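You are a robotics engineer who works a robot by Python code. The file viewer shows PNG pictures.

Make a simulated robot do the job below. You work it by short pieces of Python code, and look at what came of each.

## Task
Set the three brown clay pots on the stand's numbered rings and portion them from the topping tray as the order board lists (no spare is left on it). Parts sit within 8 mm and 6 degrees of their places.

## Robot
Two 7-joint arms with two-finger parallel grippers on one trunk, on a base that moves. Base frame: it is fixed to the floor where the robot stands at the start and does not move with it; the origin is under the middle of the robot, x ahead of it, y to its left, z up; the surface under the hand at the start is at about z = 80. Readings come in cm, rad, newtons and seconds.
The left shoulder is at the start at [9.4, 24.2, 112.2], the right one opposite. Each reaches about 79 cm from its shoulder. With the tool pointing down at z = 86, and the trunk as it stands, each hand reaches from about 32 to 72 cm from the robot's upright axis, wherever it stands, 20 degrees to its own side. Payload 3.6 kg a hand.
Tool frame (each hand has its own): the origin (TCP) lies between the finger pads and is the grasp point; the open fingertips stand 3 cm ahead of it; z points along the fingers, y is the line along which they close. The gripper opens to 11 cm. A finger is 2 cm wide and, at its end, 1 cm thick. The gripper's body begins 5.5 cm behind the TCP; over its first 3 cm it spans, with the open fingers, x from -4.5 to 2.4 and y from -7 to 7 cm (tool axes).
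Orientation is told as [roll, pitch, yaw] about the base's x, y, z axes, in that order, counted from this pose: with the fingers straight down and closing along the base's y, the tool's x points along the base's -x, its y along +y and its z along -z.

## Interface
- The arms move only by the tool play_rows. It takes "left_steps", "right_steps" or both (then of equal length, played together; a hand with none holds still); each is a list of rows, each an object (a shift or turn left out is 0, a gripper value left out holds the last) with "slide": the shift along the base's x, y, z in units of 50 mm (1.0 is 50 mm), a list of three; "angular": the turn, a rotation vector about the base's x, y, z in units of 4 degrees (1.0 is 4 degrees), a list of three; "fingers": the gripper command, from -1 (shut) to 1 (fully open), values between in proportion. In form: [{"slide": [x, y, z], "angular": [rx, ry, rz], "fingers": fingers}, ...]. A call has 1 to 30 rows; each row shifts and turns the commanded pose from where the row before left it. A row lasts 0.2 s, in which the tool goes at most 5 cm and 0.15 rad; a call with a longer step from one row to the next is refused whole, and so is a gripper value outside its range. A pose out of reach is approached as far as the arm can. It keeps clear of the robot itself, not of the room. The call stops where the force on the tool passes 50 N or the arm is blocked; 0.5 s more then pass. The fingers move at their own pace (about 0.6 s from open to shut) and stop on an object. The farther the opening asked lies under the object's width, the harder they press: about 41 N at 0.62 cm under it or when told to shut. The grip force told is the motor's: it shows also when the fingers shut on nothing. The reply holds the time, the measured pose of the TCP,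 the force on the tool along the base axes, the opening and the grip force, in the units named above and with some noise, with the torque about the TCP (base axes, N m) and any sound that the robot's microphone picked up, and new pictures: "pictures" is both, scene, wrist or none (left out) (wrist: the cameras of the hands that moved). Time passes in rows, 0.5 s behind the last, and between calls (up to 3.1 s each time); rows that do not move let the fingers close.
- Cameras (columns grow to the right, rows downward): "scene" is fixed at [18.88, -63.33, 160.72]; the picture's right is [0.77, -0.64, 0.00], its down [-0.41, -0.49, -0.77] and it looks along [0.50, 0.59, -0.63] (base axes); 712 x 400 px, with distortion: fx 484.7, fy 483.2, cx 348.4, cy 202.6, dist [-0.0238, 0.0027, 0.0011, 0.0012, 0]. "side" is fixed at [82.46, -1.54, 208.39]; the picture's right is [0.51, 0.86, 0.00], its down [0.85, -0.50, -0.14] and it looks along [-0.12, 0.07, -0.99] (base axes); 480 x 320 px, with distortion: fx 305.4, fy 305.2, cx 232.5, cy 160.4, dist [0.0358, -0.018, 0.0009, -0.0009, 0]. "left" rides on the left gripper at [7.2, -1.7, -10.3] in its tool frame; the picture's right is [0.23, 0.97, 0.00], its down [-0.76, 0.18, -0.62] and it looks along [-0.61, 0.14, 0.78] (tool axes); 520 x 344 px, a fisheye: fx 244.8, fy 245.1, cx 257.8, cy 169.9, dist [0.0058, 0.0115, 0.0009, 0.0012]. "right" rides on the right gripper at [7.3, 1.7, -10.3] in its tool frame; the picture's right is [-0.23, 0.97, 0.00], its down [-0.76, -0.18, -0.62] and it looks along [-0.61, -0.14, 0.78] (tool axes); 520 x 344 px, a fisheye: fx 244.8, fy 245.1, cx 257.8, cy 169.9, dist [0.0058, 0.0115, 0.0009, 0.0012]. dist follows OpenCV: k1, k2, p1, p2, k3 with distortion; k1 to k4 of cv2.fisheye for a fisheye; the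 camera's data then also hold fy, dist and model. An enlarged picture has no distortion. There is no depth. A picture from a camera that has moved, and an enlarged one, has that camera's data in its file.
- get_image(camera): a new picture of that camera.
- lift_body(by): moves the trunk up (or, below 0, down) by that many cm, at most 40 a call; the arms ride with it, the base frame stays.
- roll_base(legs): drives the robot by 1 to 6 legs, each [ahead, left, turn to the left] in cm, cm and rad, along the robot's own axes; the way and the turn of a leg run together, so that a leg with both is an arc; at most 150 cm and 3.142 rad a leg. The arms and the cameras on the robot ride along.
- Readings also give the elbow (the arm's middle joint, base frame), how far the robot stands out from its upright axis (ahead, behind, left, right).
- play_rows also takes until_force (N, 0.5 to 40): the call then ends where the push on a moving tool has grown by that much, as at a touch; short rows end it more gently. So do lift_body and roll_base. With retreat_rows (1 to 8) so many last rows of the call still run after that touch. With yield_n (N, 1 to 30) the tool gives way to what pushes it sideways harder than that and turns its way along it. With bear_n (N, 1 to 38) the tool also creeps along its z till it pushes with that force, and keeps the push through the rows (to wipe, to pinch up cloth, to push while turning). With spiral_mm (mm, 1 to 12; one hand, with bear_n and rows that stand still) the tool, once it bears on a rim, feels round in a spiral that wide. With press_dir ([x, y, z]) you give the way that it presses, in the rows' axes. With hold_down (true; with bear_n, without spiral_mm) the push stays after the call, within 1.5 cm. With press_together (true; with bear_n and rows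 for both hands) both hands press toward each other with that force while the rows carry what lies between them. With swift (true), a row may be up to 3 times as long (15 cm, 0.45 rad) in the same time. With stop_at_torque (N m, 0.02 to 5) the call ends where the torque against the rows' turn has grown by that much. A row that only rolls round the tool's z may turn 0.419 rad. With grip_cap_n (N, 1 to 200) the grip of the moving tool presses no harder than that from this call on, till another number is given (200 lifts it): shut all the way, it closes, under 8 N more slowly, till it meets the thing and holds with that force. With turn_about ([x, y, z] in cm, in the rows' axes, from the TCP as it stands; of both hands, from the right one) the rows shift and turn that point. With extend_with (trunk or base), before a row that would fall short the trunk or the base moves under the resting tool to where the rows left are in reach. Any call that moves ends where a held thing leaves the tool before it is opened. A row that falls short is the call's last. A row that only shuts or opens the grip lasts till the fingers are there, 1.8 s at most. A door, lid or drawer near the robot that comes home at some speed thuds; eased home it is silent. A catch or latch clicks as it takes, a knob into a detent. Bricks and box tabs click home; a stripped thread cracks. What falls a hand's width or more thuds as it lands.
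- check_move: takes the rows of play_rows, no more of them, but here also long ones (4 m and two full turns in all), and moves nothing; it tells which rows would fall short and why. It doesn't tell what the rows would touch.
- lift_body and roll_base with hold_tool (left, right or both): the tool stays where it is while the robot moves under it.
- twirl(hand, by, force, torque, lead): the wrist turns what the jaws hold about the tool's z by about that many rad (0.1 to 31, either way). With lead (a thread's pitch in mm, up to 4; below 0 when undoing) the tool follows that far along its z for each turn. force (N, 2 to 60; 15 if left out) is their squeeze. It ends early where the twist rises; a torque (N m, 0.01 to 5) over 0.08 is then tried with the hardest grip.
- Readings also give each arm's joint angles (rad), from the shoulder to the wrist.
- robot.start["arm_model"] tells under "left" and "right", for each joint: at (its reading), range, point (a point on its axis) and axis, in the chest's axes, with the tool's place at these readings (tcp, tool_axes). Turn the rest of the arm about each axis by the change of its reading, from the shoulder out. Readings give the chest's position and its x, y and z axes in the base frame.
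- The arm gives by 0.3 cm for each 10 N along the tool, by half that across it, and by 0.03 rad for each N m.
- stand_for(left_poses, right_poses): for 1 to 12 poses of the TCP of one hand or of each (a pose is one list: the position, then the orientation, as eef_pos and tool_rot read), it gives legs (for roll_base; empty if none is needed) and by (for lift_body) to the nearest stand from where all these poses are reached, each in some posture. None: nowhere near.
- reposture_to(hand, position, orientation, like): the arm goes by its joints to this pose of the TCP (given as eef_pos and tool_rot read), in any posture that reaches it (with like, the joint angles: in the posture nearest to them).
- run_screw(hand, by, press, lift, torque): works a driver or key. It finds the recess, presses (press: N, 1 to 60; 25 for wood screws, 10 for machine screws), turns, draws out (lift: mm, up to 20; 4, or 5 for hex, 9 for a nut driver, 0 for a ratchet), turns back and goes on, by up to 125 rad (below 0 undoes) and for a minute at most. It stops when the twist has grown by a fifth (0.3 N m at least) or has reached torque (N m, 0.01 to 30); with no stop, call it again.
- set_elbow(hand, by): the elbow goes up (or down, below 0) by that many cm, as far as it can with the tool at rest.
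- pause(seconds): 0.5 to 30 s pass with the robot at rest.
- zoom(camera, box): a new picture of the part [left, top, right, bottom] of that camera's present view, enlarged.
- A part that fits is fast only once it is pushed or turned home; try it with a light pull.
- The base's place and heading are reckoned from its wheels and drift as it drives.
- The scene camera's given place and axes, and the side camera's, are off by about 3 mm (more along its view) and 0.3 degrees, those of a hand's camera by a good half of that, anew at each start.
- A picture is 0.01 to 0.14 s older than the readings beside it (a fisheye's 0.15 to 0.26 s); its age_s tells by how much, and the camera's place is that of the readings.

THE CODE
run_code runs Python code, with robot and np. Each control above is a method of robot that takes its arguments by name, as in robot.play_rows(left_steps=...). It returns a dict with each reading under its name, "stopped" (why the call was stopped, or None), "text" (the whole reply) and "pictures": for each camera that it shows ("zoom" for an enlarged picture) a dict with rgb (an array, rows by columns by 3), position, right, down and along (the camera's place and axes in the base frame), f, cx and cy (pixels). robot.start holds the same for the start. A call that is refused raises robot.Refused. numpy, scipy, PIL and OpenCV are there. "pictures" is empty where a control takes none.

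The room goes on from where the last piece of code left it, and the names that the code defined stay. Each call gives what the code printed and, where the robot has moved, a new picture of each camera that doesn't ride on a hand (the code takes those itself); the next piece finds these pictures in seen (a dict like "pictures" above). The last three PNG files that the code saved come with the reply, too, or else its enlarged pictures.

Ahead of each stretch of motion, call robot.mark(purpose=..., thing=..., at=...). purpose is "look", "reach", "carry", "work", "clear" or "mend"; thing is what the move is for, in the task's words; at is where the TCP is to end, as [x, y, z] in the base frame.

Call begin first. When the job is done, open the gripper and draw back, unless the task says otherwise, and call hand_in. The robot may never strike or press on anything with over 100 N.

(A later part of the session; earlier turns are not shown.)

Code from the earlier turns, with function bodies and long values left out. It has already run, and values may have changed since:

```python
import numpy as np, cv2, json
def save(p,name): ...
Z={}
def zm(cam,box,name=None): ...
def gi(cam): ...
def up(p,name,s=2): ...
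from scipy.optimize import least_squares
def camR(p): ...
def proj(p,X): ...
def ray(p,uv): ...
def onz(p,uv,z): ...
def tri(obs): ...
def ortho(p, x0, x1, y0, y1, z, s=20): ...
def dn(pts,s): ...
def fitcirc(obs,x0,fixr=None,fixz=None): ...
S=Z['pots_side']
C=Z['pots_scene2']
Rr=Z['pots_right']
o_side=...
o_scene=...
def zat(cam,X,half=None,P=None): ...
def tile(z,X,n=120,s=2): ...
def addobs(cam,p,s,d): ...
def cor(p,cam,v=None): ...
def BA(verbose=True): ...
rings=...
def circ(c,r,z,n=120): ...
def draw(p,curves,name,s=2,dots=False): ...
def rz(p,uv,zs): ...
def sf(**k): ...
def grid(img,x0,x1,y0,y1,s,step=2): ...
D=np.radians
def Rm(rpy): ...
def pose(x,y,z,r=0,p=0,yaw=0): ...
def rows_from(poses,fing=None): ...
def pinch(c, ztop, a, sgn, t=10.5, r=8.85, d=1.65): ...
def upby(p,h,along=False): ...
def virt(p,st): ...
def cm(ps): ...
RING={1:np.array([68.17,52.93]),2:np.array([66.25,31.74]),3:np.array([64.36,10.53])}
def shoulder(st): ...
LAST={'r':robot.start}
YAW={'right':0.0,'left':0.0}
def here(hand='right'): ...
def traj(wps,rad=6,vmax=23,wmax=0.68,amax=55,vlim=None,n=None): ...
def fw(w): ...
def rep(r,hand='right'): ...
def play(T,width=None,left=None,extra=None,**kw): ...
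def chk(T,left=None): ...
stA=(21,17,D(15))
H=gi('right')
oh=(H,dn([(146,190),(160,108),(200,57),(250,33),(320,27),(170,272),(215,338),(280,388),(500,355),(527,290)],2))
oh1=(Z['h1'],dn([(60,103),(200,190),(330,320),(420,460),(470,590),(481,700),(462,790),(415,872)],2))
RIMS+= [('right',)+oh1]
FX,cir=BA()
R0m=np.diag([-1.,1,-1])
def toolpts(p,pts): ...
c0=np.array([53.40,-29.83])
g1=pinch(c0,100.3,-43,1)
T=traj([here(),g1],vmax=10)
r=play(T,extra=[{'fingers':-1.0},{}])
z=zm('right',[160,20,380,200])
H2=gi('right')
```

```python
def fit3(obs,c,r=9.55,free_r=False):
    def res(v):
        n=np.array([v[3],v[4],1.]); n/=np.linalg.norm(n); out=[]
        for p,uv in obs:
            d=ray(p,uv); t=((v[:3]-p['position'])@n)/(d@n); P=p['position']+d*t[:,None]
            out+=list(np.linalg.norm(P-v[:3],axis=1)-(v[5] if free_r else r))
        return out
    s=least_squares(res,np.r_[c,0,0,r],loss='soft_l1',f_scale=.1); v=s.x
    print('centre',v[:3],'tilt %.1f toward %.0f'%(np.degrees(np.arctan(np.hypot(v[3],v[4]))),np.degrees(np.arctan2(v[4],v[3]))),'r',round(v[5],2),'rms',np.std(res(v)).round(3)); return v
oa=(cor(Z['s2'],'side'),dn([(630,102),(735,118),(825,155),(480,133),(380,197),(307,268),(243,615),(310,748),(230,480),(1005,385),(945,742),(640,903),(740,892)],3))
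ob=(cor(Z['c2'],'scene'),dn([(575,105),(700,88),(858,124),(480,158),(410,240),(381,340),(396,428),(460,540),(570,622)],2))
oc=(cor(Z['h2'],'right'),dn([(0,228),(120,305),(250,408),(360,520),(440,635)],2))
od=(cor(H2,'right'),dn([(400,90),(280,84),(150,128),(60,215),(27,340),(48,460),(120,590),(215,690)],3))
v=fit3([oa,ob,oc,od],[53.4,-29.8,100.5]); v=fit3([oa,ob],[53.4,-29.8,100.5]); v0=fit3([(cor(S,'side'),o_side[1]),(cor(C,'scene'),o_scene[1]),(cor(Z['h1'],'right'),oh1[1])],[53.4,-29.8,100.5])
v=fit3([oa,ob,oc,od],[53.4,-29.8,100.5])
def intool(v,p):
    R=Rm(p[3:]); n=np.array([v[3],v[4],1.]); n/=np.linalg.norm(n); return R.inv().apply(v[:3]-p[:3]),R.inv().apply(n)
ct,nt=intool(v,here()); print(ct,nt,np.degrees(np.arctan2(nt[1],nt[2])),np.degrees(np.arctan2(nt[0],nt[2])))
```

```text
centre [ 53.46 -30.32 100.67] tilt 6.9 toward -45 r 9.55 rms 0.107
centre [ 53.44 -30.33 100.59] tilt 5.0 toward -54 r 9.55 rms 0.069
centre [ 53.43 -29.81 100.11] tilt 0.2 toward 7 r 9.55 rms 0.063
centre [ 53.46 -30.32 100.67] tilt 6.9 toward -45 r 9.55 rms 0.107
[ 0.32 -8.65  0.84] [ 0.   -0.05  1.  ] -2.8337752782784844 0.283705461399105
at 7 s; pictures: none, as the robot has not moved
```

```python
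P=onz(cor(Z['s2'],'side'),dn([(1083,443),(1030,718),(222,303),(170,562)],3),100.3); d=(P[0]+P[1]-P[2]-P[3]); print('handle',np.degrees(np.arctan2(d[1],d[0])))
TL_=4.0
hov=virt(pinch(RING[1],88.5+6.5,-95,1,t=TL_,r=8.6,d=1.6),stA)
s=here(); w1=s.copy(); w1[2]+=6; w1[3]=D(-TL_)
T=traj([s,w1,pose(56,-8,103.8,-TL_,0,-166),hov],rad=[(2.5,6),10],vmax=18,wmax=.55,amax=30,vlim=lambda p: 7 if (p[2]<101.5 and p[1]<-30) else 18)
print(len(T),chk(T)); print(T[:8,:3])
robot.mark(purpose='carry',thing='first brown clay pot to ring POT 1',at=[float(v) for v in pinch(RING[1],88.5,-95,1,t=TL_,r=8.6,d=1.6)[:3]])
r=play(T)
Z['s3']=zm('side',[190,65,330,170]); up(Z['s3'],'a.png',3)
Z['c3']=zm('scene',[160,130,330,260]); up(Z['c3'],'b.png',2)
H3=gi('right'); up(H3,'c.png',3)
```

```text
handle 49.73908177276387
21 True
[[ 59.8  -35.82  98.39]
 [ 59.8  -35.82  98.99]
 [ 59.8  -35.82 100.37]
 [ 59.8  -35.82 101.79]
 [ 59.65 -34.7  103.56]
 [ 59.21 -31.48 104.25]
 [ 58.72 -27.92 104.22]
 [ 58.23 -24.36 104.15]]
t=12.0 stop None pos [51.7  14.16 93.69] rpy [  -4.47   -0.23 -199.86] F [ 0.2 -0.4 -8. ] T [-0.66  0.24  0.02] w 0.77 g 41.3
at 12 s; pictures: scene, side, a.png, b.png, c.png
```

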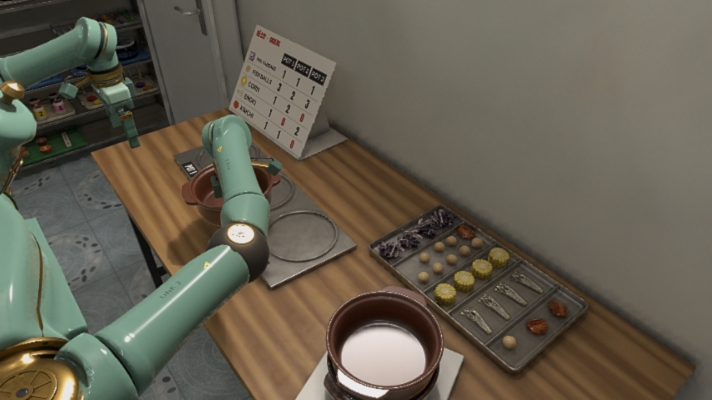

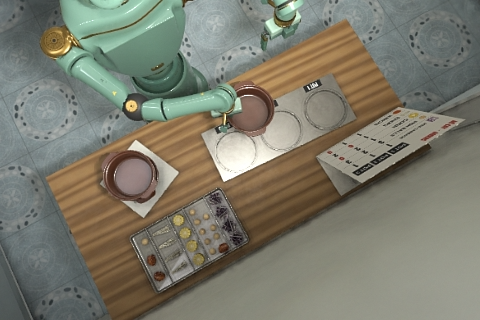

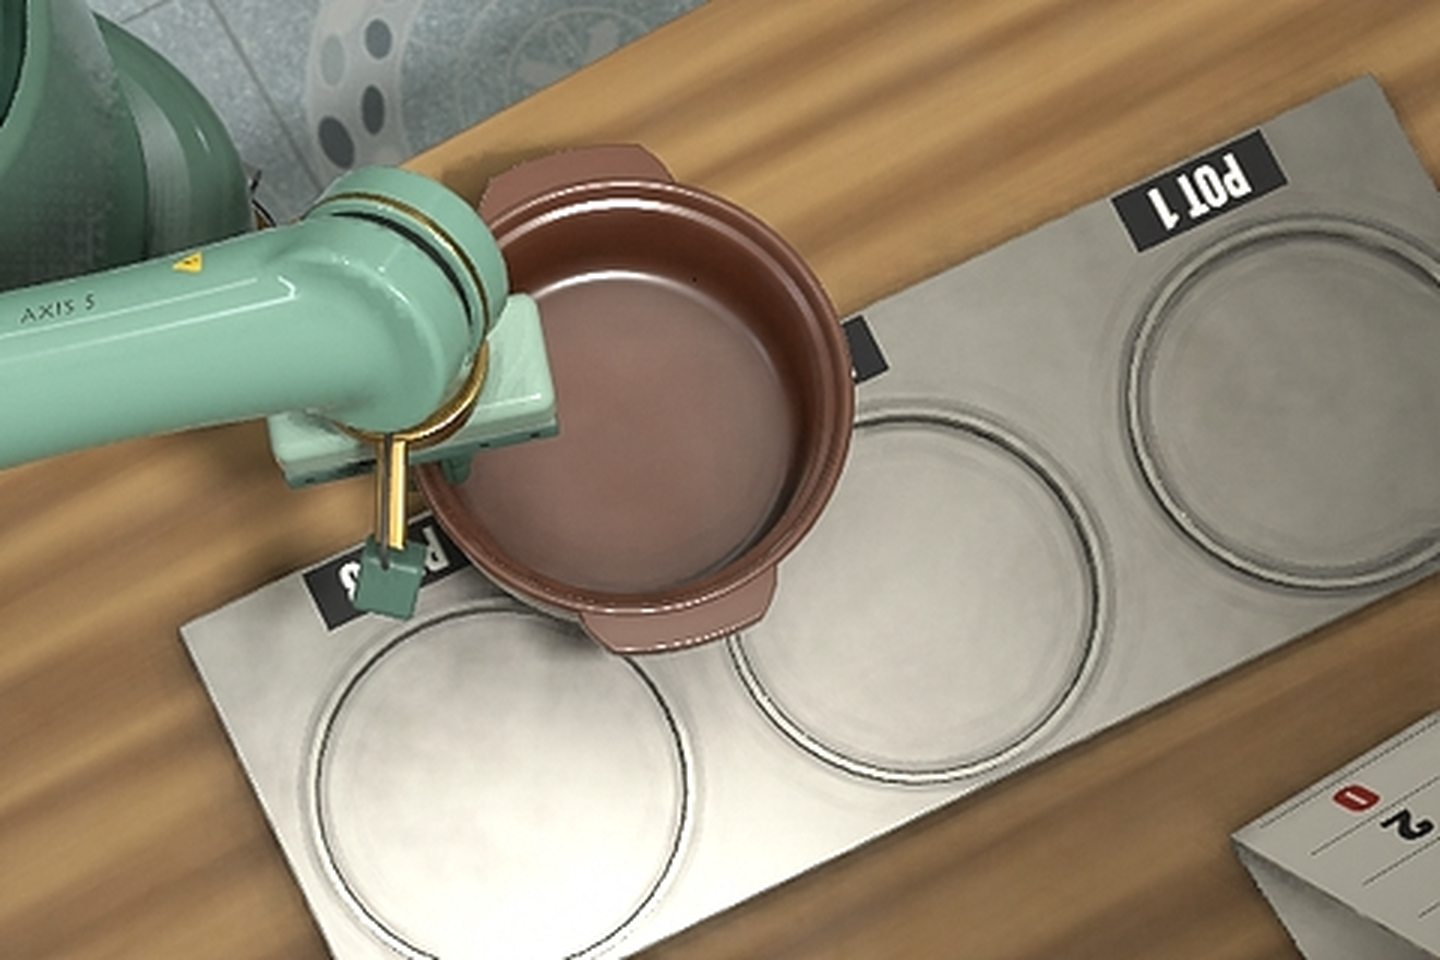

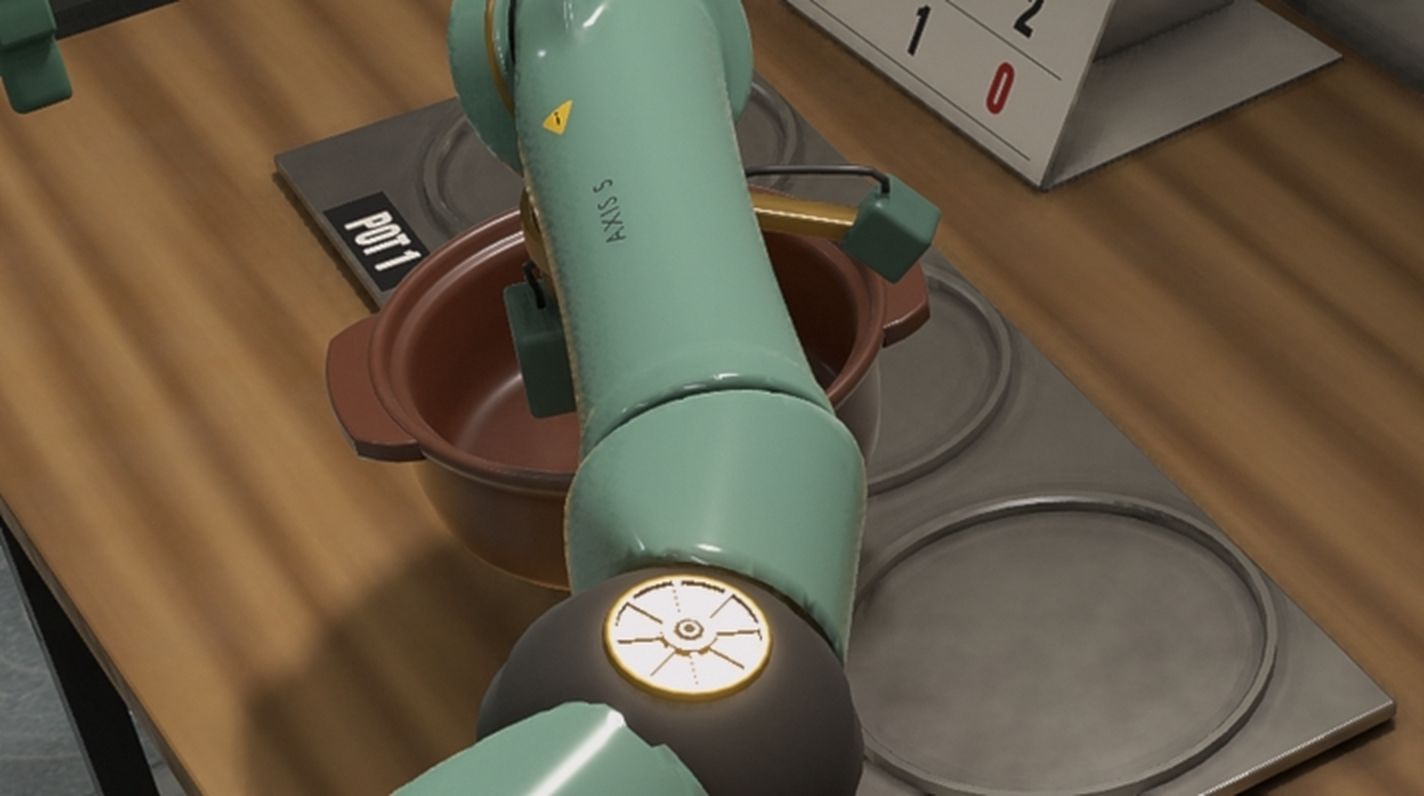

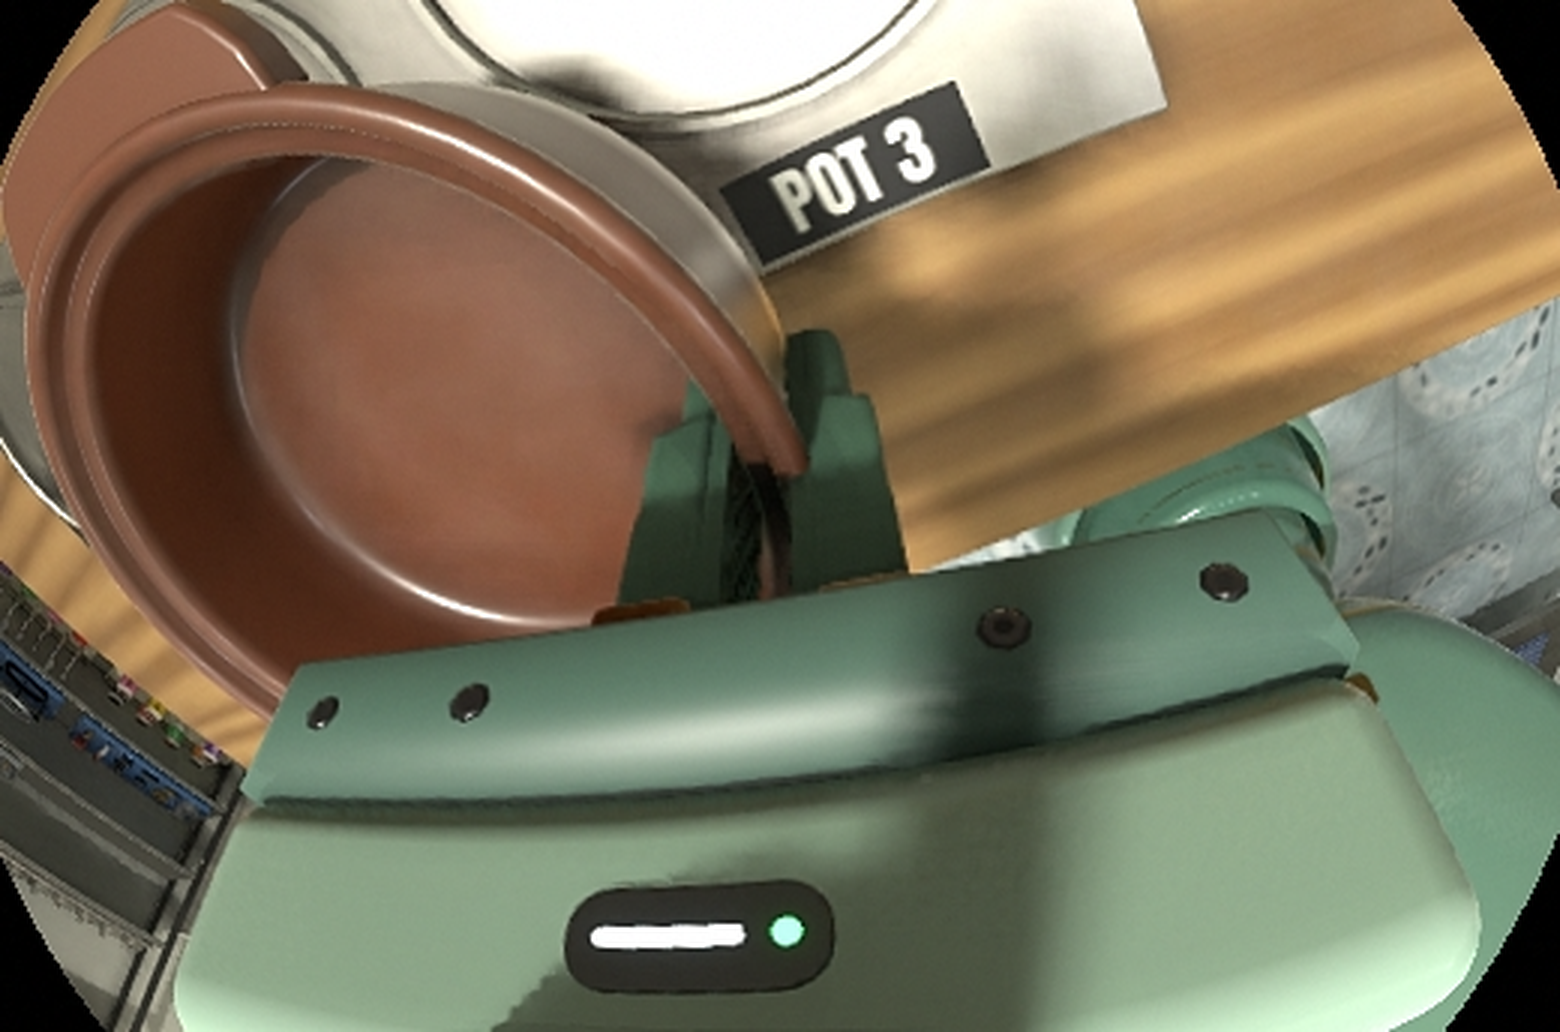

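```python
Z['l3']=zm('left',[20,60,180,200]); up(Z['l3'],'a.png',2)
Z['s3b']=zm('side',[85,140,170,205]); up(Z['s3b'],'b.png',3)
Z['c3b']=zm('scene',[310,270,460,400]); up(Z['c3b'],'c.png',2)
oa=(cor(Z['s3'],'side'),dn([(630,175),(676,181),(760,222),(830,305),(855,400),(835,485),(777,565),(580,612),(490,568),(425,490),(530,198)],3))
ob=(cor(Z['c3'],'scene'),dn([(515,210),(440,248),(378,313),(368,370),(420,452),(490,482),(560,492),(845,395),(880,340),(886,300)],2))
od=(cor(H3,'right'),dn([(400,92),(280,86),(150,130),(60,217),(27,340),(48,460),(120,590),(215,690),(560,163),(680,272),(770,390)],3))
v=fit3([oa,ob],[54.8,22.4,95]); print(intool(v,here()))
v=fit3([oa,ob,od],[54.8,22.4,95]); print(intool(v,here()))
P=onz(cor(Z['s3'],'side'),dn([(617,654),(761,619),(492,181),(640,144)],3),94.9); d=(P[0]+P[1]-P[2]-P[3]); print('handle',np.degrees(np.arctan2(d[1],d[0])),P.mean(0))
St=cor(Z['stand_side'],'side'); Sn=cor(Z['stand_scene2'],'scene')
rs={3:[(880,405),(712,510),(880,634),(1047,515),(770,435),(985,425),(1000,598),(765,600)],2:[(700,222),(542,315),(680,404),(843,295),(600,248),(800,237),(790,372),(580,375)],1:[(560,69),(404,155),(520,218),(680,125),(460,92),(640,80),(630,192),(440,203)]}
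for k,w in rings.items(): print(k,fitcirc([(St,dn(w,3))],[60,10,81.5,9],fixz=81.5)[0],fitcirc([(Sn,dn(rs[k],2))],[60,10,81.5,9],fixz=81.5)[0])
```

```text
centre [54.39 22.29 94.84] tilt 0.8 toward -124 r 9.55 rms 0.075
(array([ 0.24, -8.63,  0.48]), array([ 0.01, -0.06,  1.  ]))
centre [54.42 22.28 95.05] tilt 2.4 toward -128 r 9.55 rms 0.178
(array([ 0.2 , -8.64,  0.68]), array([ 0.02, -0.04,  1.  ]))
handle -16.905561000042496 [54.52 22.19 94.9 ]
3 [64.22 10.48 81.5   8.75] [64.37 10.44 81.5   8.66]
2 [66.04 31.59 31.18  8.72] [66.19 31.58 84.63  8.58]
1 [ 67.92  52.59 101.9    8.56] [68.04 52.78 81.5   8.66]
at 12 s; pictures: a.png, b.png, c.png
```

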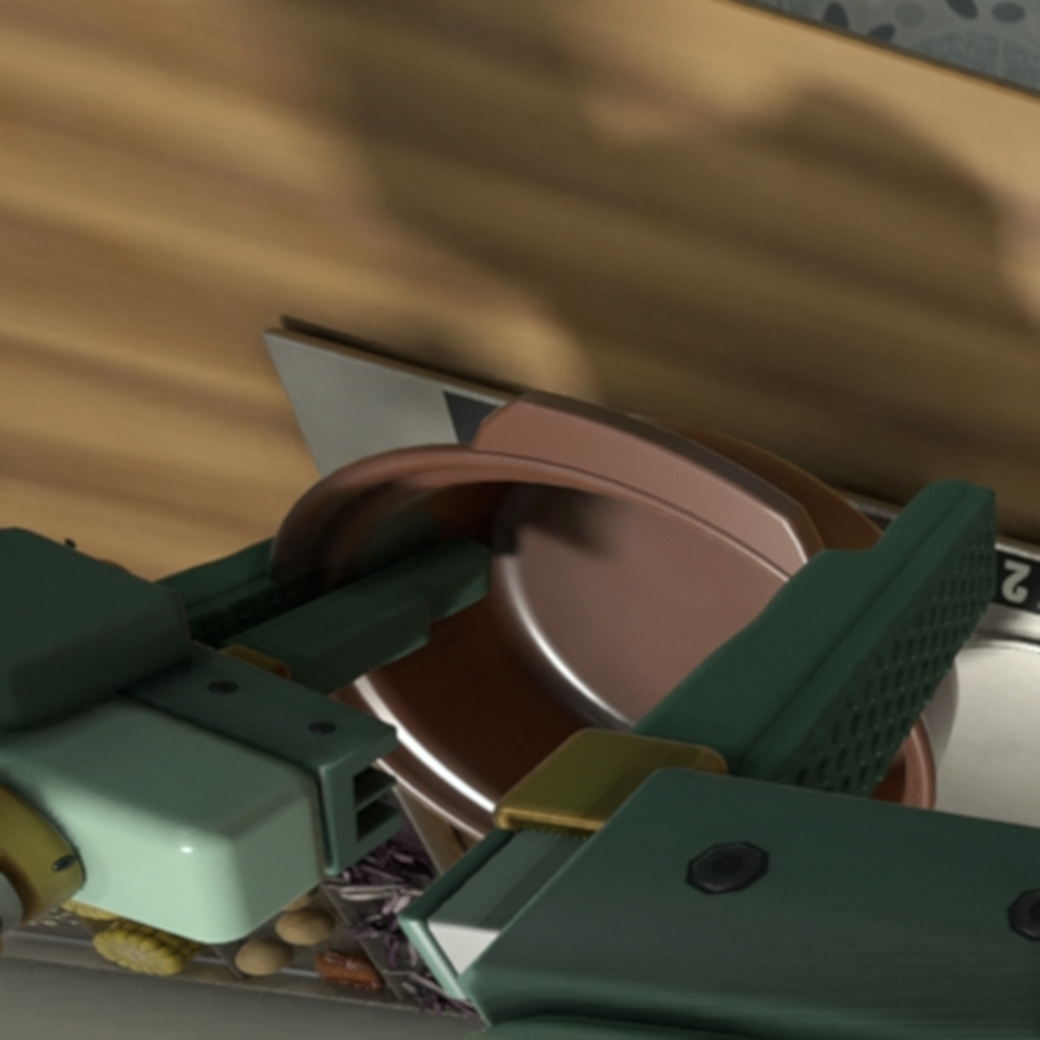

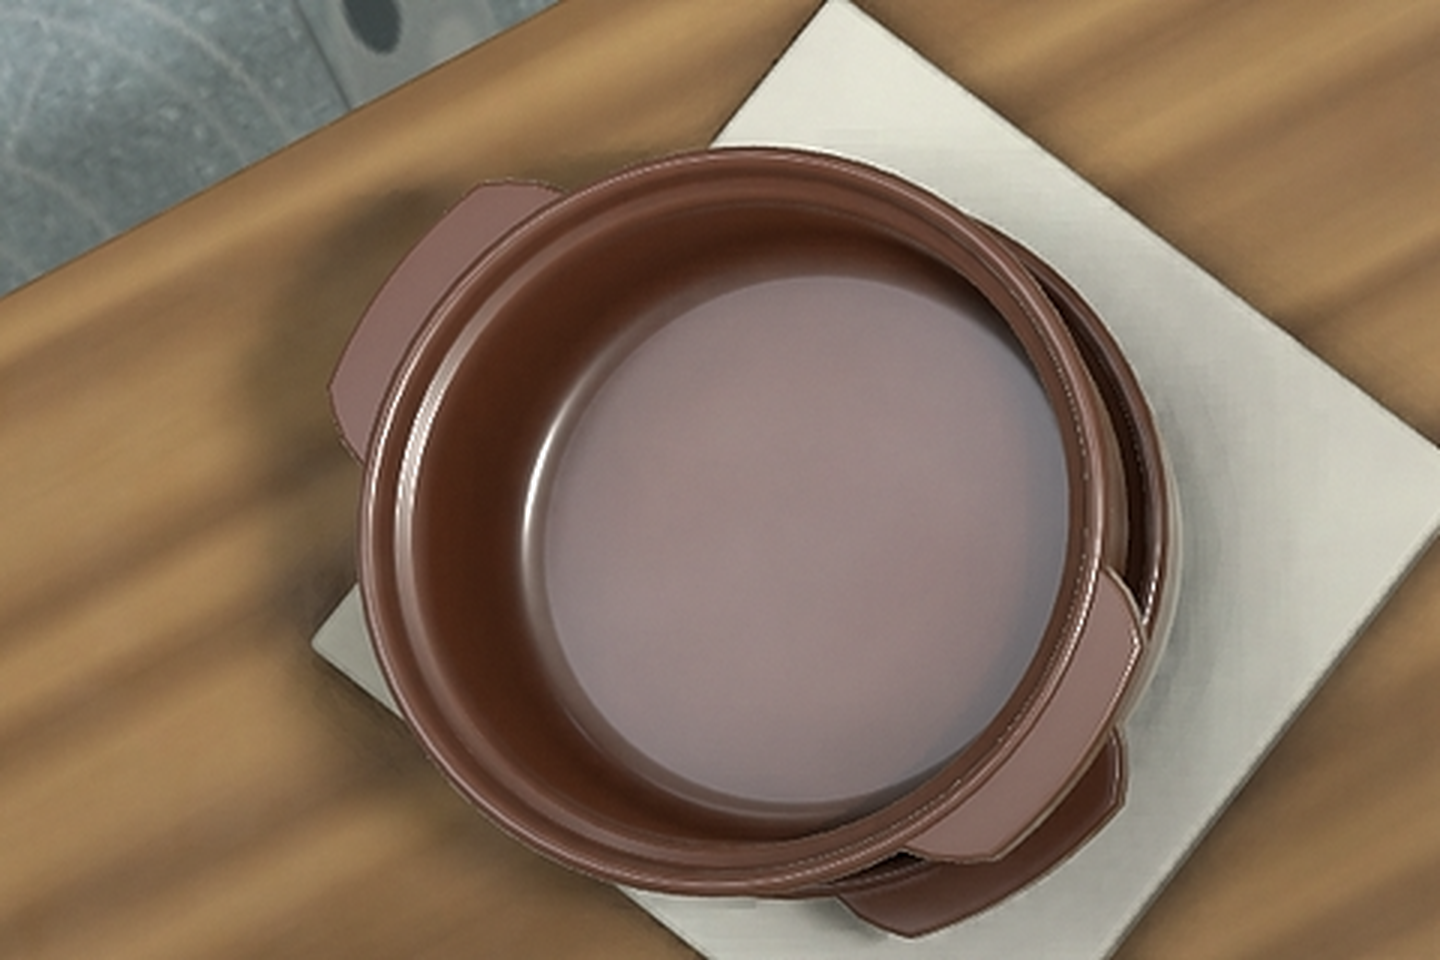

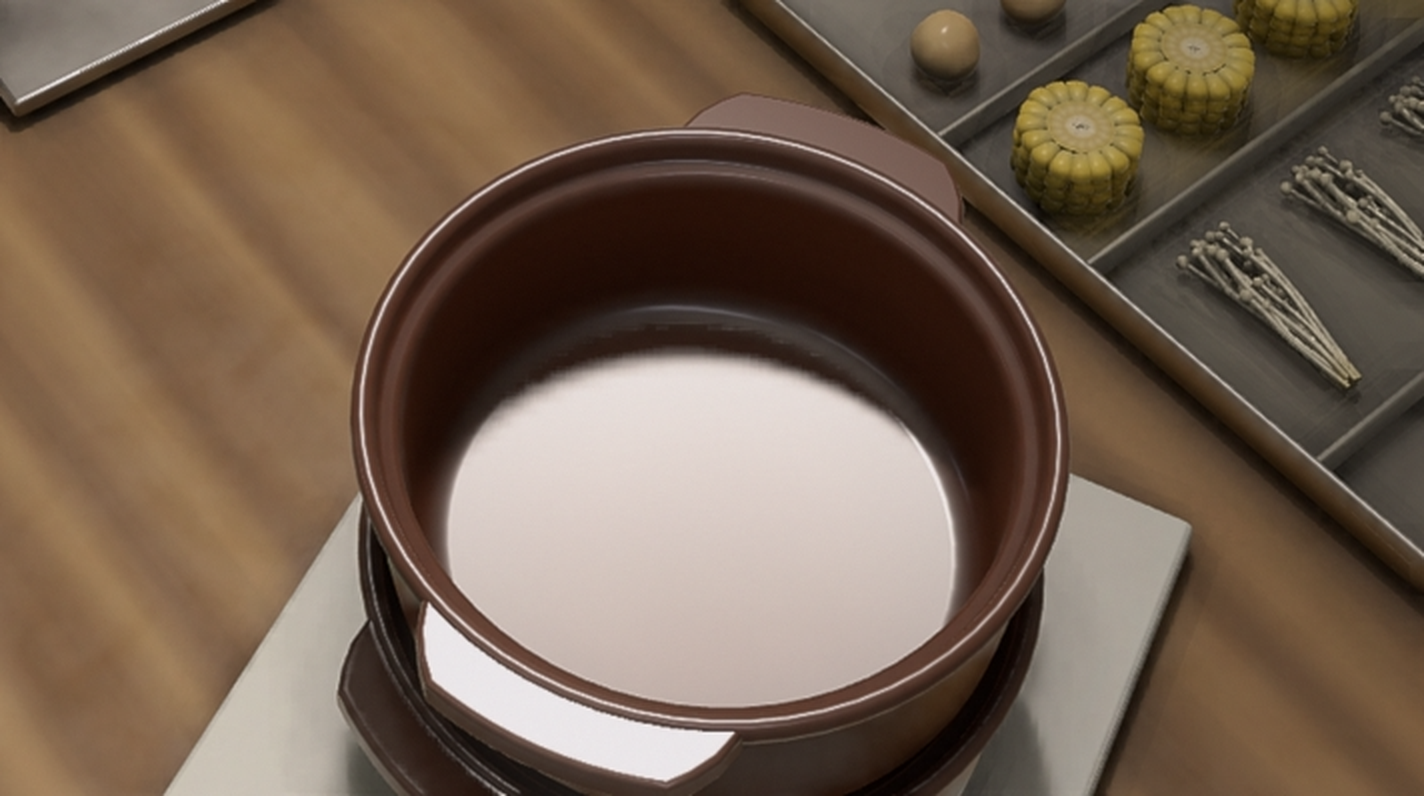

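```python
oa=(cor(Z['s3b'],'side'),dn([(750,146),(572,189),(362,462),(359,570),(404,720),(500,822),(615,884),(730,895),(870,168),(970,217),(1060,330),(1104,480),(1102,566),(900,851)],3))
ob=(cor(Z['c3b'],'scene'),dn([(686,127),(560,148),(440,216),(370,330),(351,430),(424,601),(740,740),(900,700),(1020,600),(1070,450),(1040,320),(961,221)],2))
vm=fit3([oa,ob],[53.4,-29.8,94])
P=onz(oa[0],dn([(1144,643),(997,860),(479,184),(328,388)],3),93.9); d=(P[0]+P[1]-P[2]-P[3]); print('handle',np.degrees(np.arctan2(d[1],d[0])),P.mean(0))
P=onz(oa[0],dn([(1125,802),(908,938)],3),87.8)[:,:2]-c0; print('low handle',np.degrees(np.arctan2(P[:,1],P[:,0])))
RING={1:np.array([67.98,52.68]),2:np.array([66.11,31.58]),3:np.array([64.26,10.47])}
def leg_to(st):
    x,y,h=LAST['r']['robot x, y, heading']; d=Rm([0,0,-h]).apply([st[0]-x,st[1]-y,0])[:2]; w=st[2]-h
    M=np.eye(2) if abs(w)<1e-6 else np.array([[np.sin(w),-(1-np.cos(w))],[1-np.cos(w),np.sin(w)]])/w
    v=np.linalg.solve(M,d); return [float(v[0]),float(v[1]),float(w)]
lg=leg_to((21,17.2,D(15))); print(lg)
r=robot.roll_base(legs=[lg]); YAW['right']+=lg[2]; YAW['left']+=lg[2]; rep(r); print(r['text'])
Z['s4']=zm('side',[270,60,380,150]); up(Z['s4'],'a.png',3)
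Z['c4']=zm('scene',[160,100,300,220]); up(Z['c4'],'b.png',2)
H4=gi('right'); up(H4,'c.png',3)
```

```text
centre [ 53.39 -29.89  94.08] tilt 0.6 toward -140 r 9.55 rms 0.051
handle 25.344392964369963 [ 53.39 -29.86  93.9 ]
low handle [ 20.17 -14.83]
[23.153086007095176, 14.118160275630805, 0.2627993877991494]
t=15.8 stop None pos [68.33 43.47 93.64] rpy [  -4.58    0.17 -185.65] F [-0.7  0.5 -9.3] T [-0.69  0.06 -0.02] w 0.77 g 40.3
clock: 15.8
left_eef_pos: [50.05, 67.65, 107.02]
left_tool_rot: [0.0, 0.002, 0.252]
left_contact_force: [-0.2, 0.0, -0.1]
left_torque: [0.0, 0.02, 0.01]
left_width: 11.01
left_gripper_force: 0.2
left_joint angles: [2.44, 1.419, -1.833, 1.972, 2.752, -2.429, 1.513]
left_elbow: [23.55, 73.96, 116.3]
right_eef_pos: [68.33, 43.47, 93.64]
right_tool_rot: [-0.08, 0.003, 3.043]
right_contact_force: [-0.7, 0.5, -9.3]
right_torque: [-0.69, 0.06, -0.02]
right_width: 0.77
right_gripper_force: 40.3
right_joint angles: [1.665, -0.264, -1.372, 0.983, -2.443, 1.977, 0.922]
right_elbow: [62.25, 13.7, 109.51]
trunk travel left (down, up): [-24.1, 52.3]
robot x, y, heading: [21.36, 16.76, 0.248]
stands out: [60.4, 30.5, 61.2, 30.7]
chest position: [28.96, 18.79, 112.72]
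chest axes: [[0.9479, 0.2424, -0.2069], [-0.2479, 0.9688, -0.0005], [0.2003, 0.0517, 0.9784]]
at 16 s; pictures: scene, side, a.png, b.png, c.png
```

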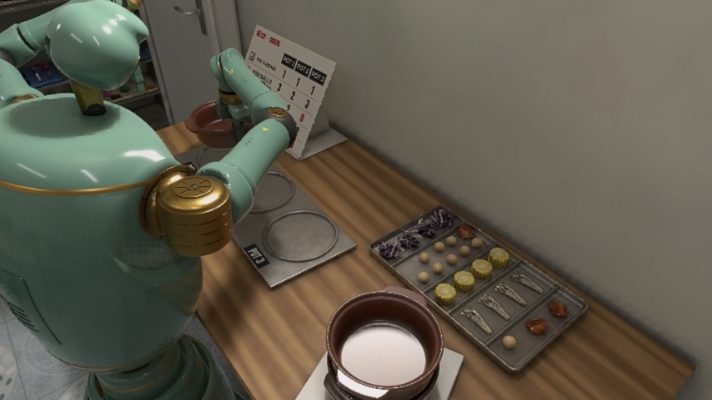

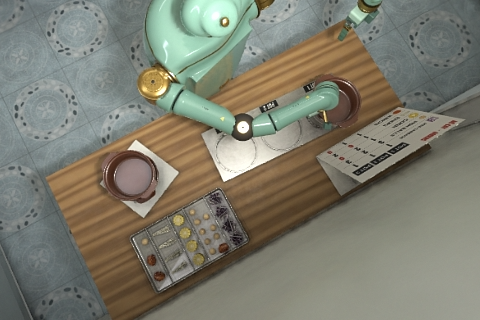

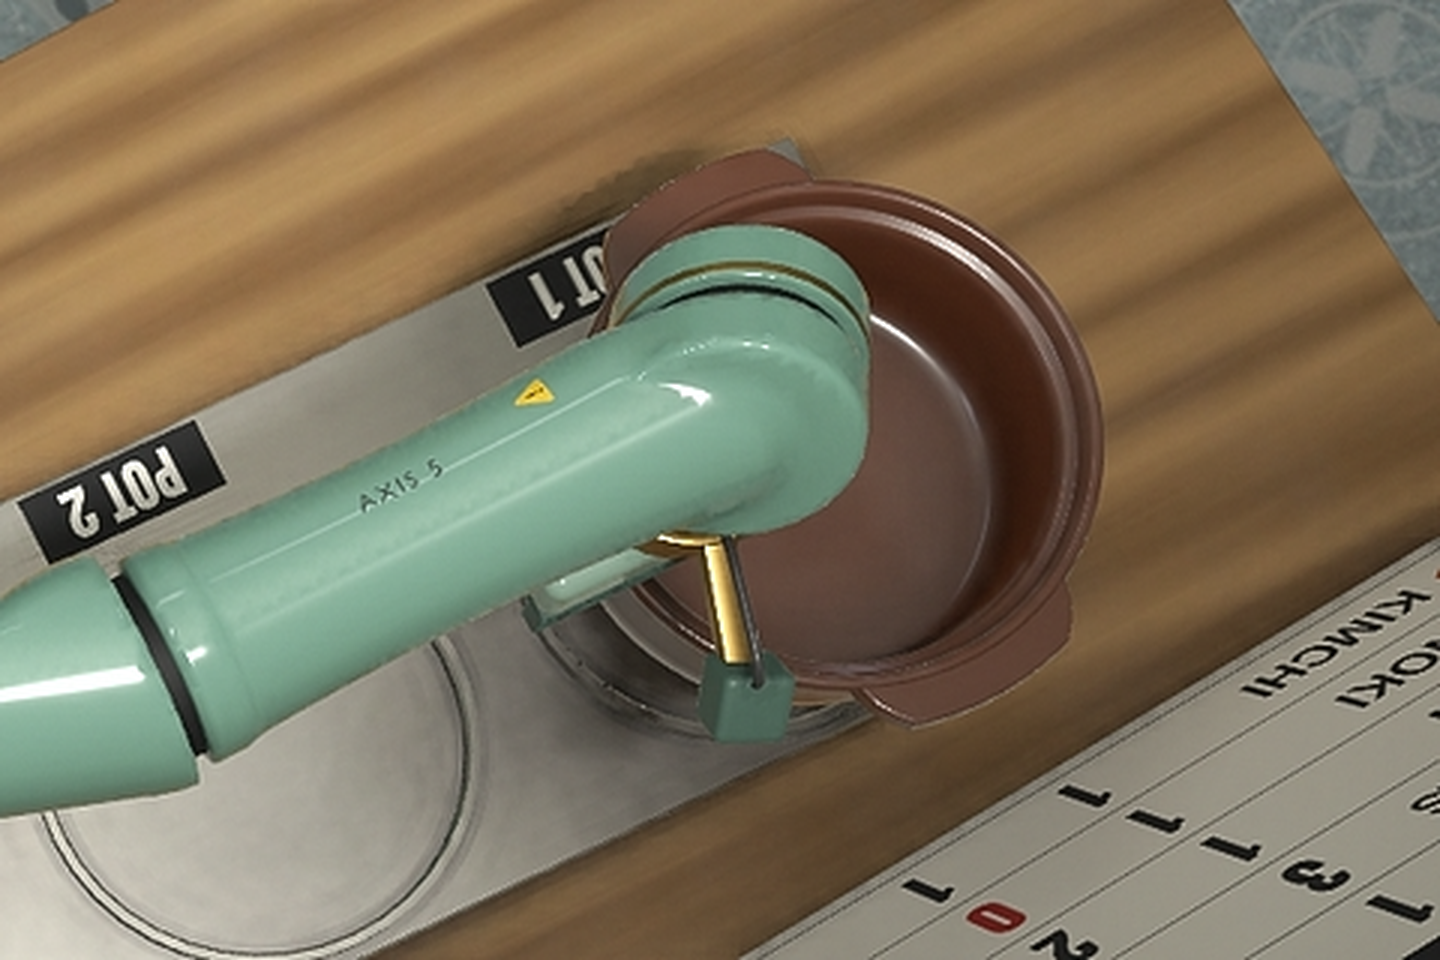

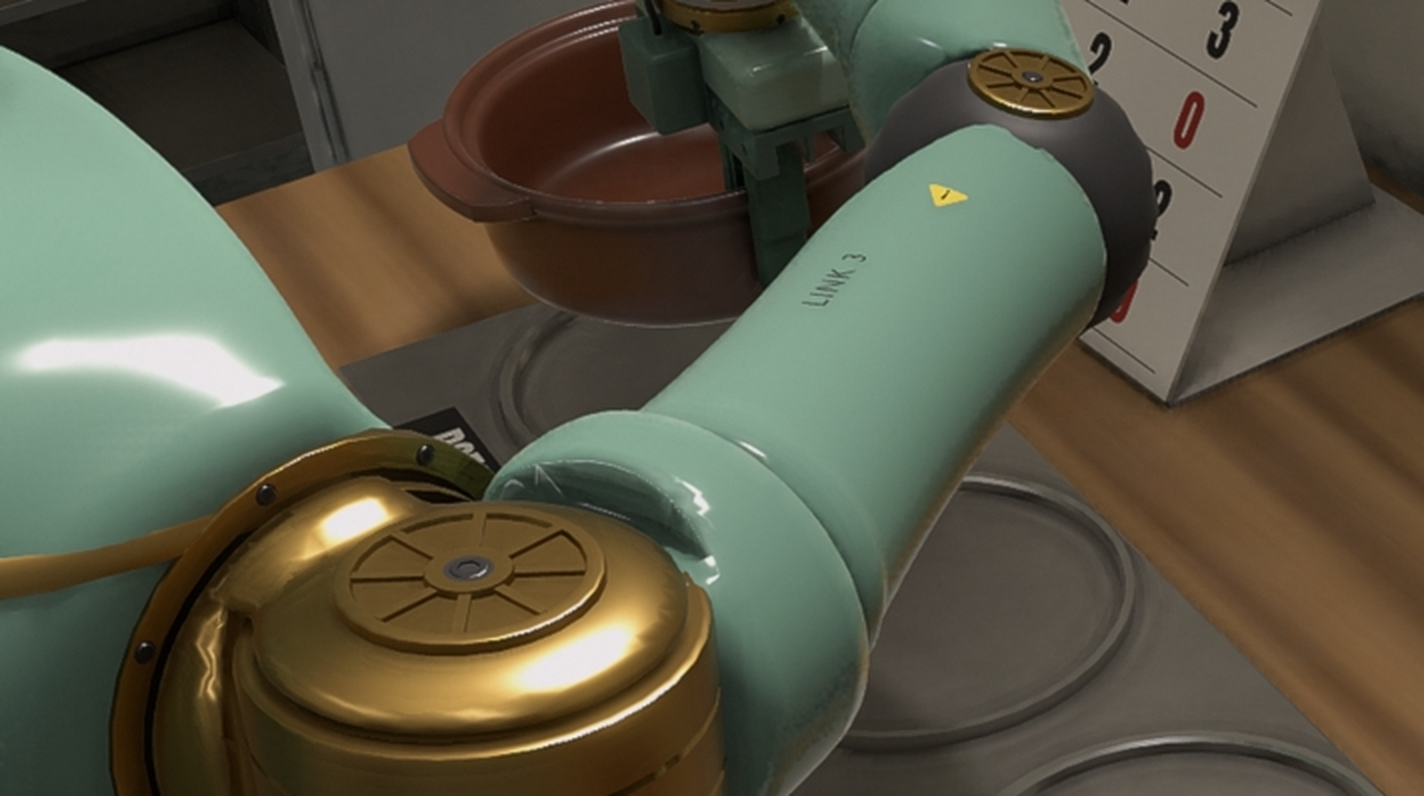

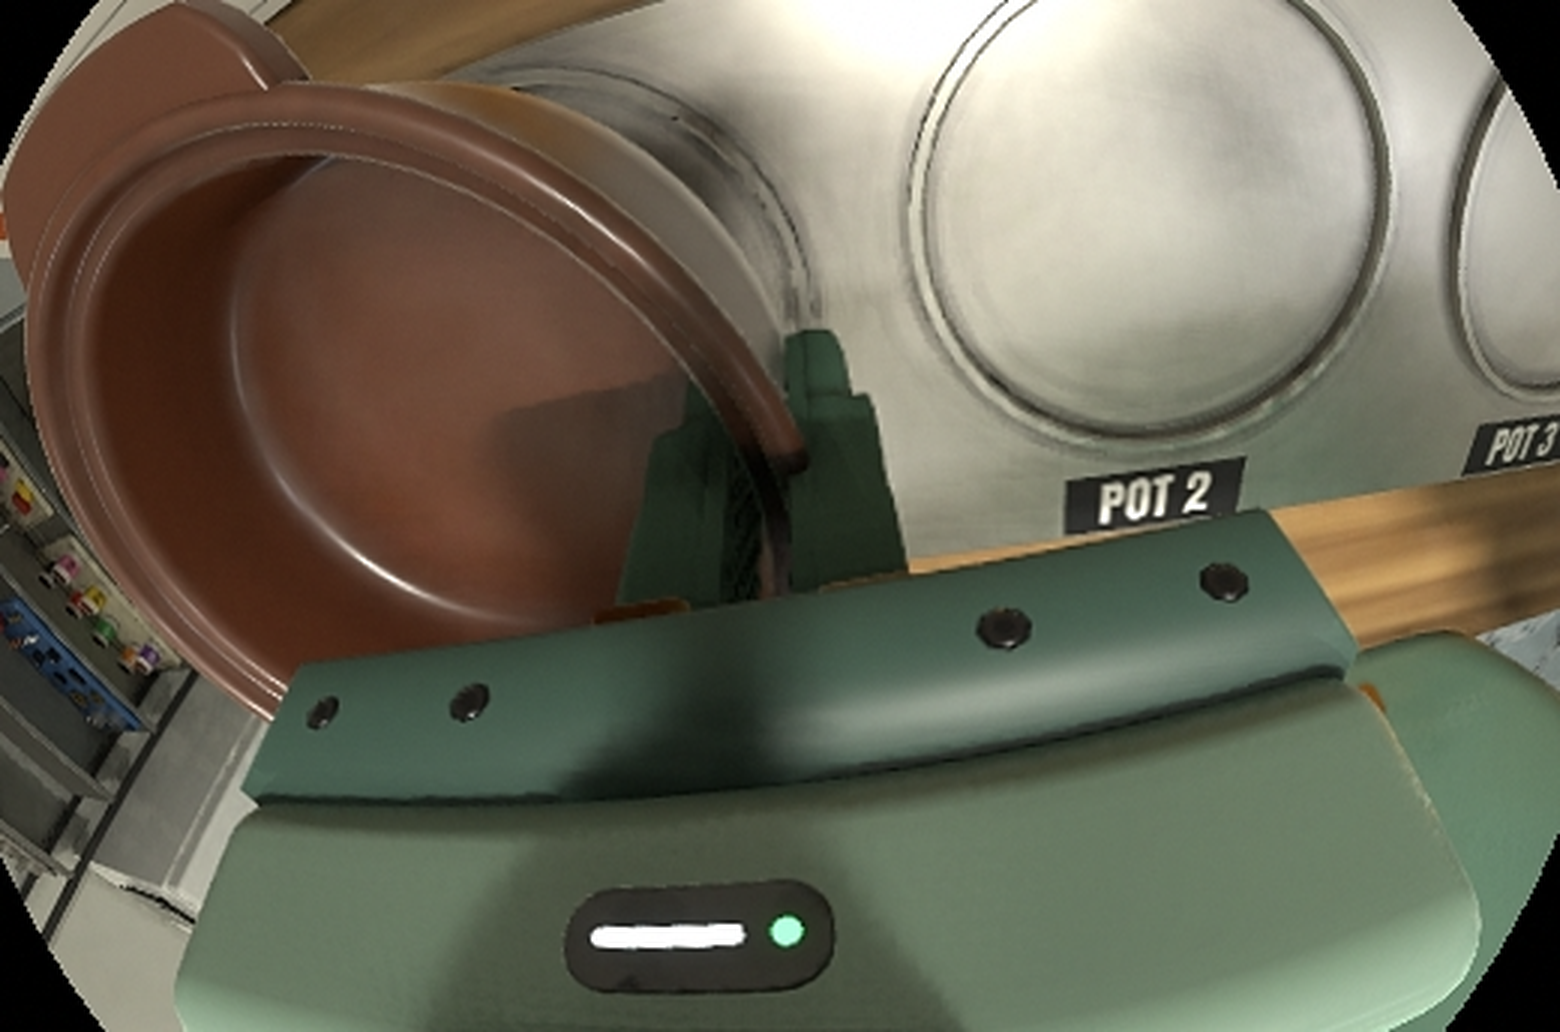

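```python
print(Z['s4']['position'],Z['s4']['right'],Z['c4']['position'])
H4c=cor(H4,'right')
for n,uv in dict(l2c=(1066,481),l2d=(1246,456),l3c=(1481,425),l3b=(1462,475)).items(): print(n,onz(H4c,dn(uv,3),81.02)[0]-FX[n])
print('ring2',fitcirc([(H4c,dn([(1020,0),(945,110),(918,220),(945,335),(1030,412),(1140,437),(1270,400),(1352,310),(1383,190),(1355,70),(1295,0)],3))],[66,31,81.5,8.6],fixz=81.5),RING[2])
oa=(cor(Z['s4'],'side'),dn([(813,178),(900,190),(1000,243),(1075,335),(1105,450),(1095,520),(1067,582),(857,691),(800,688),(690,648),(630,592)],3))
ob=(cor(Z['c4'],'scene'),dn([(620,0),(540,25),(470,68),(442,118),(532,210),(620,226),(700,226)],2))
p=here(); CT=np.array([0.22,-8.64,0.55]); print('pred',p[:3]+Rm(p[3:]).apply(CT))
v=fit3([oa,ob],[69,52,95]); print(fitcirc([oa],[69,52,94.85,9.55],fixz=94.85))
P=onz(oa[0],dn([(915,727),(1068,641),(766,149),(608,232)],3),94.8); d=(P[0]+P[1]-P[2]-P[3]); print('handle',np.degrees(np.arctan2(d[1],d[0])),P.mean(0))
Z['h4']=zm('right',[290,0,500,180]); up(Z['h4'],'a.png',2)
Z['l4']=zm('left',[20,60,220,200]); up(Z['l4'],'b.png',2)
```

```text
[ 82.46  -1.54 208.39] [0.51 0.86 0.  ] [ 18.88 -63.33 160.72]
l2c [ 0.14 -0.06 -0.04]
l2d [ 0.09 -0.13 -0.04]
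l3c [-0.05 -0.21 -0.03]
l3b [ 0.   -0.11 -0.05]
ring2 (array([66.21, 31.49, 81.53,  8.48]), array([ 0.09, -0.16,  0.01,  0.17, -0.04, -0.16,  0.08,  0.06, -0.03,
       -0.01, -0.02])) [66.11 31.58]
pred [68.95 52.02 94.88]
centre [68.66 52.19 94.68] tilt 2.6 toward -93 r 9.55 rms 0.11
(array([68.68, 52.12, 94.85,  9.61]), array([ 0.06, -0.01, -0.07, -0.07,  0.03,  0.06,  0.09, -0.11, -0.06,
        0.07,  0.01]))
handle -1.9168558876990767 [68.73 52.19 94.8 ]
at 16 s; pictures: a.png, b.png
```

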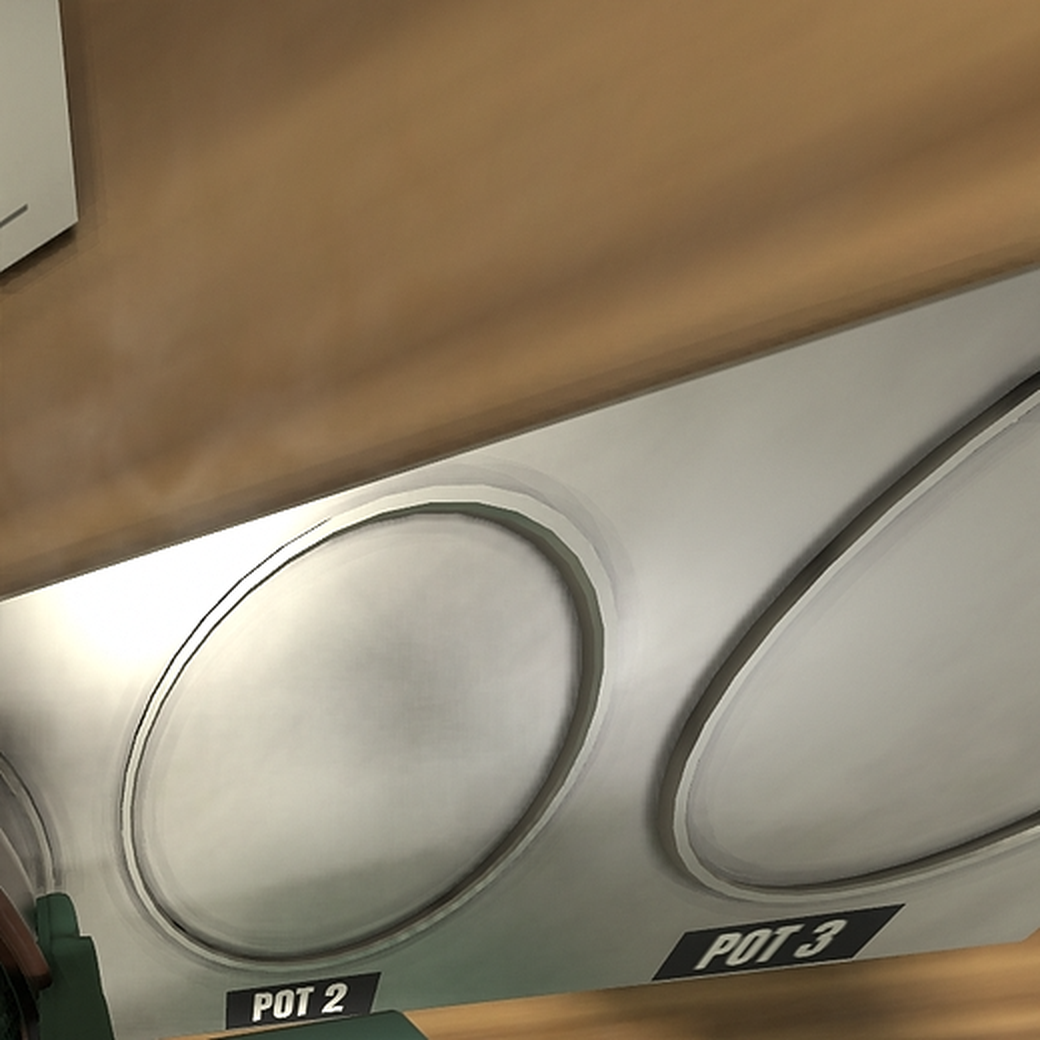

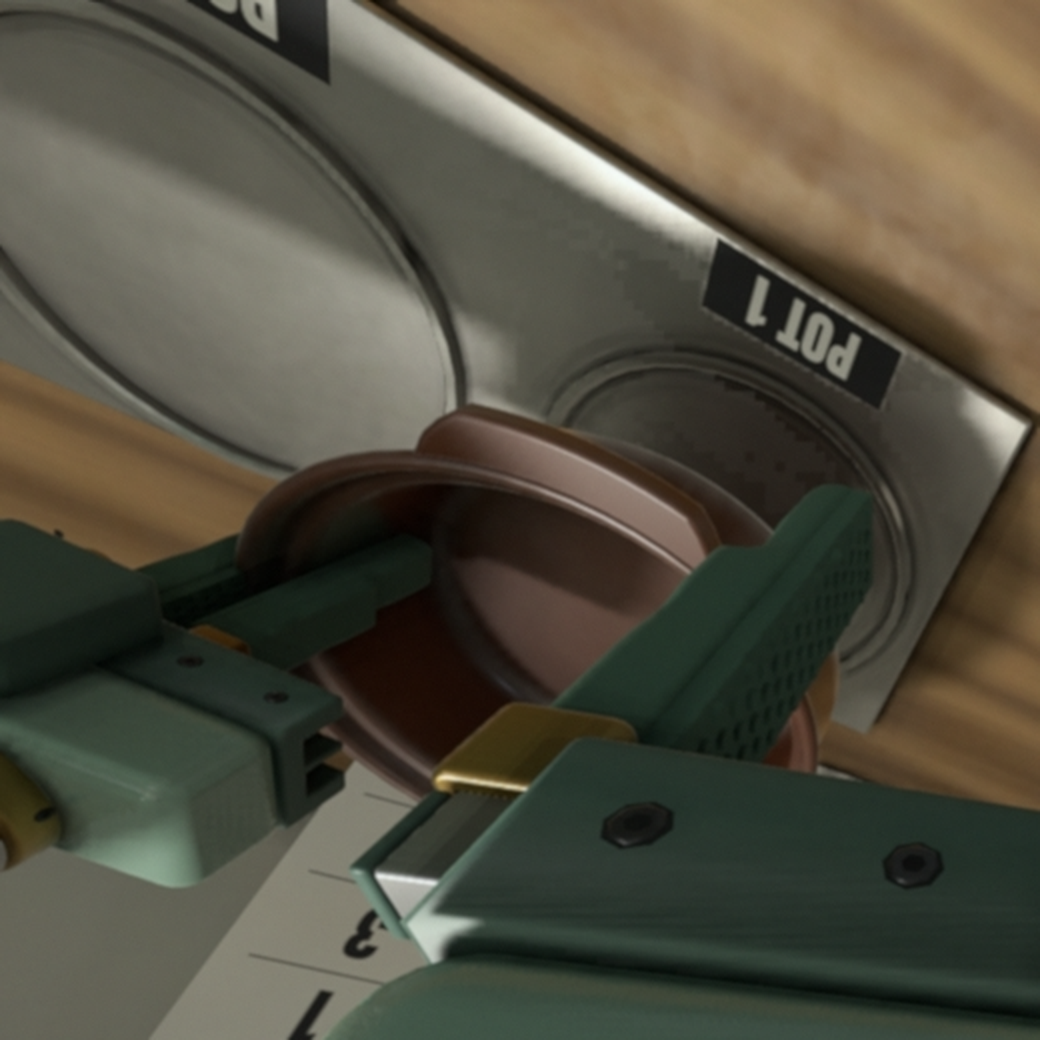

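```python
def potpose(c,zlip,yaw,roll=-3.2,ct=None):
    ct=CT if ct is None else ct
    p=pose(0,0,0,roll,0,yaw); p[:3]=np.r_[c,zlip]-Rm(p[3:]).apply(ct); return p
pl=potpose(RING[1]+[0.2,-0.1],88.2,-188.5); print(pl[:3])
T=traj([here(),upby(pl,3),upby(pl,1.3)],rad=1.2,vmax=8,amax=20); print(chk(T))
r=play(T)
T=traj([here(),upby(pl,-0.8)],vmax=1.6,amax=20)
r=play(T,until_force=5)
print(r['text'][:300])
Z['s5']=zm('side',[280,70,370,140]); up(Z['s5'],'a.png',3)
H5=gi('right'); up(H5,'b.png',3)
Z['l5']=zm('left',[60,80,220,200]); up(Z['l5'],'c.png',2)
```

```text
[67.13 44.05 87.17]
True
t=17.2 stop None pos [67.09 43.93 88.56] rpy [  -3.27   -0.23 -188.74] F [-0.1 -0.4 -7.5] T [-0.7   0.09  0.01] w 0.77 g 41.0
t=19.3 stop stopped in row 8 (right hand): the force on the tool changed by as much as was asked; the commanded pose now lies on the row's line, as far along as the tool got pos [67.16 44.04 86.85] rpy [  -3.72    0.06 -188.28] F [-0.6  1.1 -7.4] T [-0.61  0.13  0.02] w 0.75 g 40.6
clock: 19.3
left_eef_pos: [50.05, 67.64, 107.01]
left_tool_rot: [0.0, 0.002, 0.252]
left_contact_force: [0.0, 0.1, 0.3]
left_torque: [0.0, -0.05, 0.01]
left_width: 11.01
left_gripper_force: 0.0
left_joint angles: [2.347, 1.422, -1.752, 1.974, 2.735, -2.426, 1.511]
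left_elbow: [23.55, 73.96, 116.3]
r
at 19 s; pictures: scene, side, a.png, b.png, c.png
```

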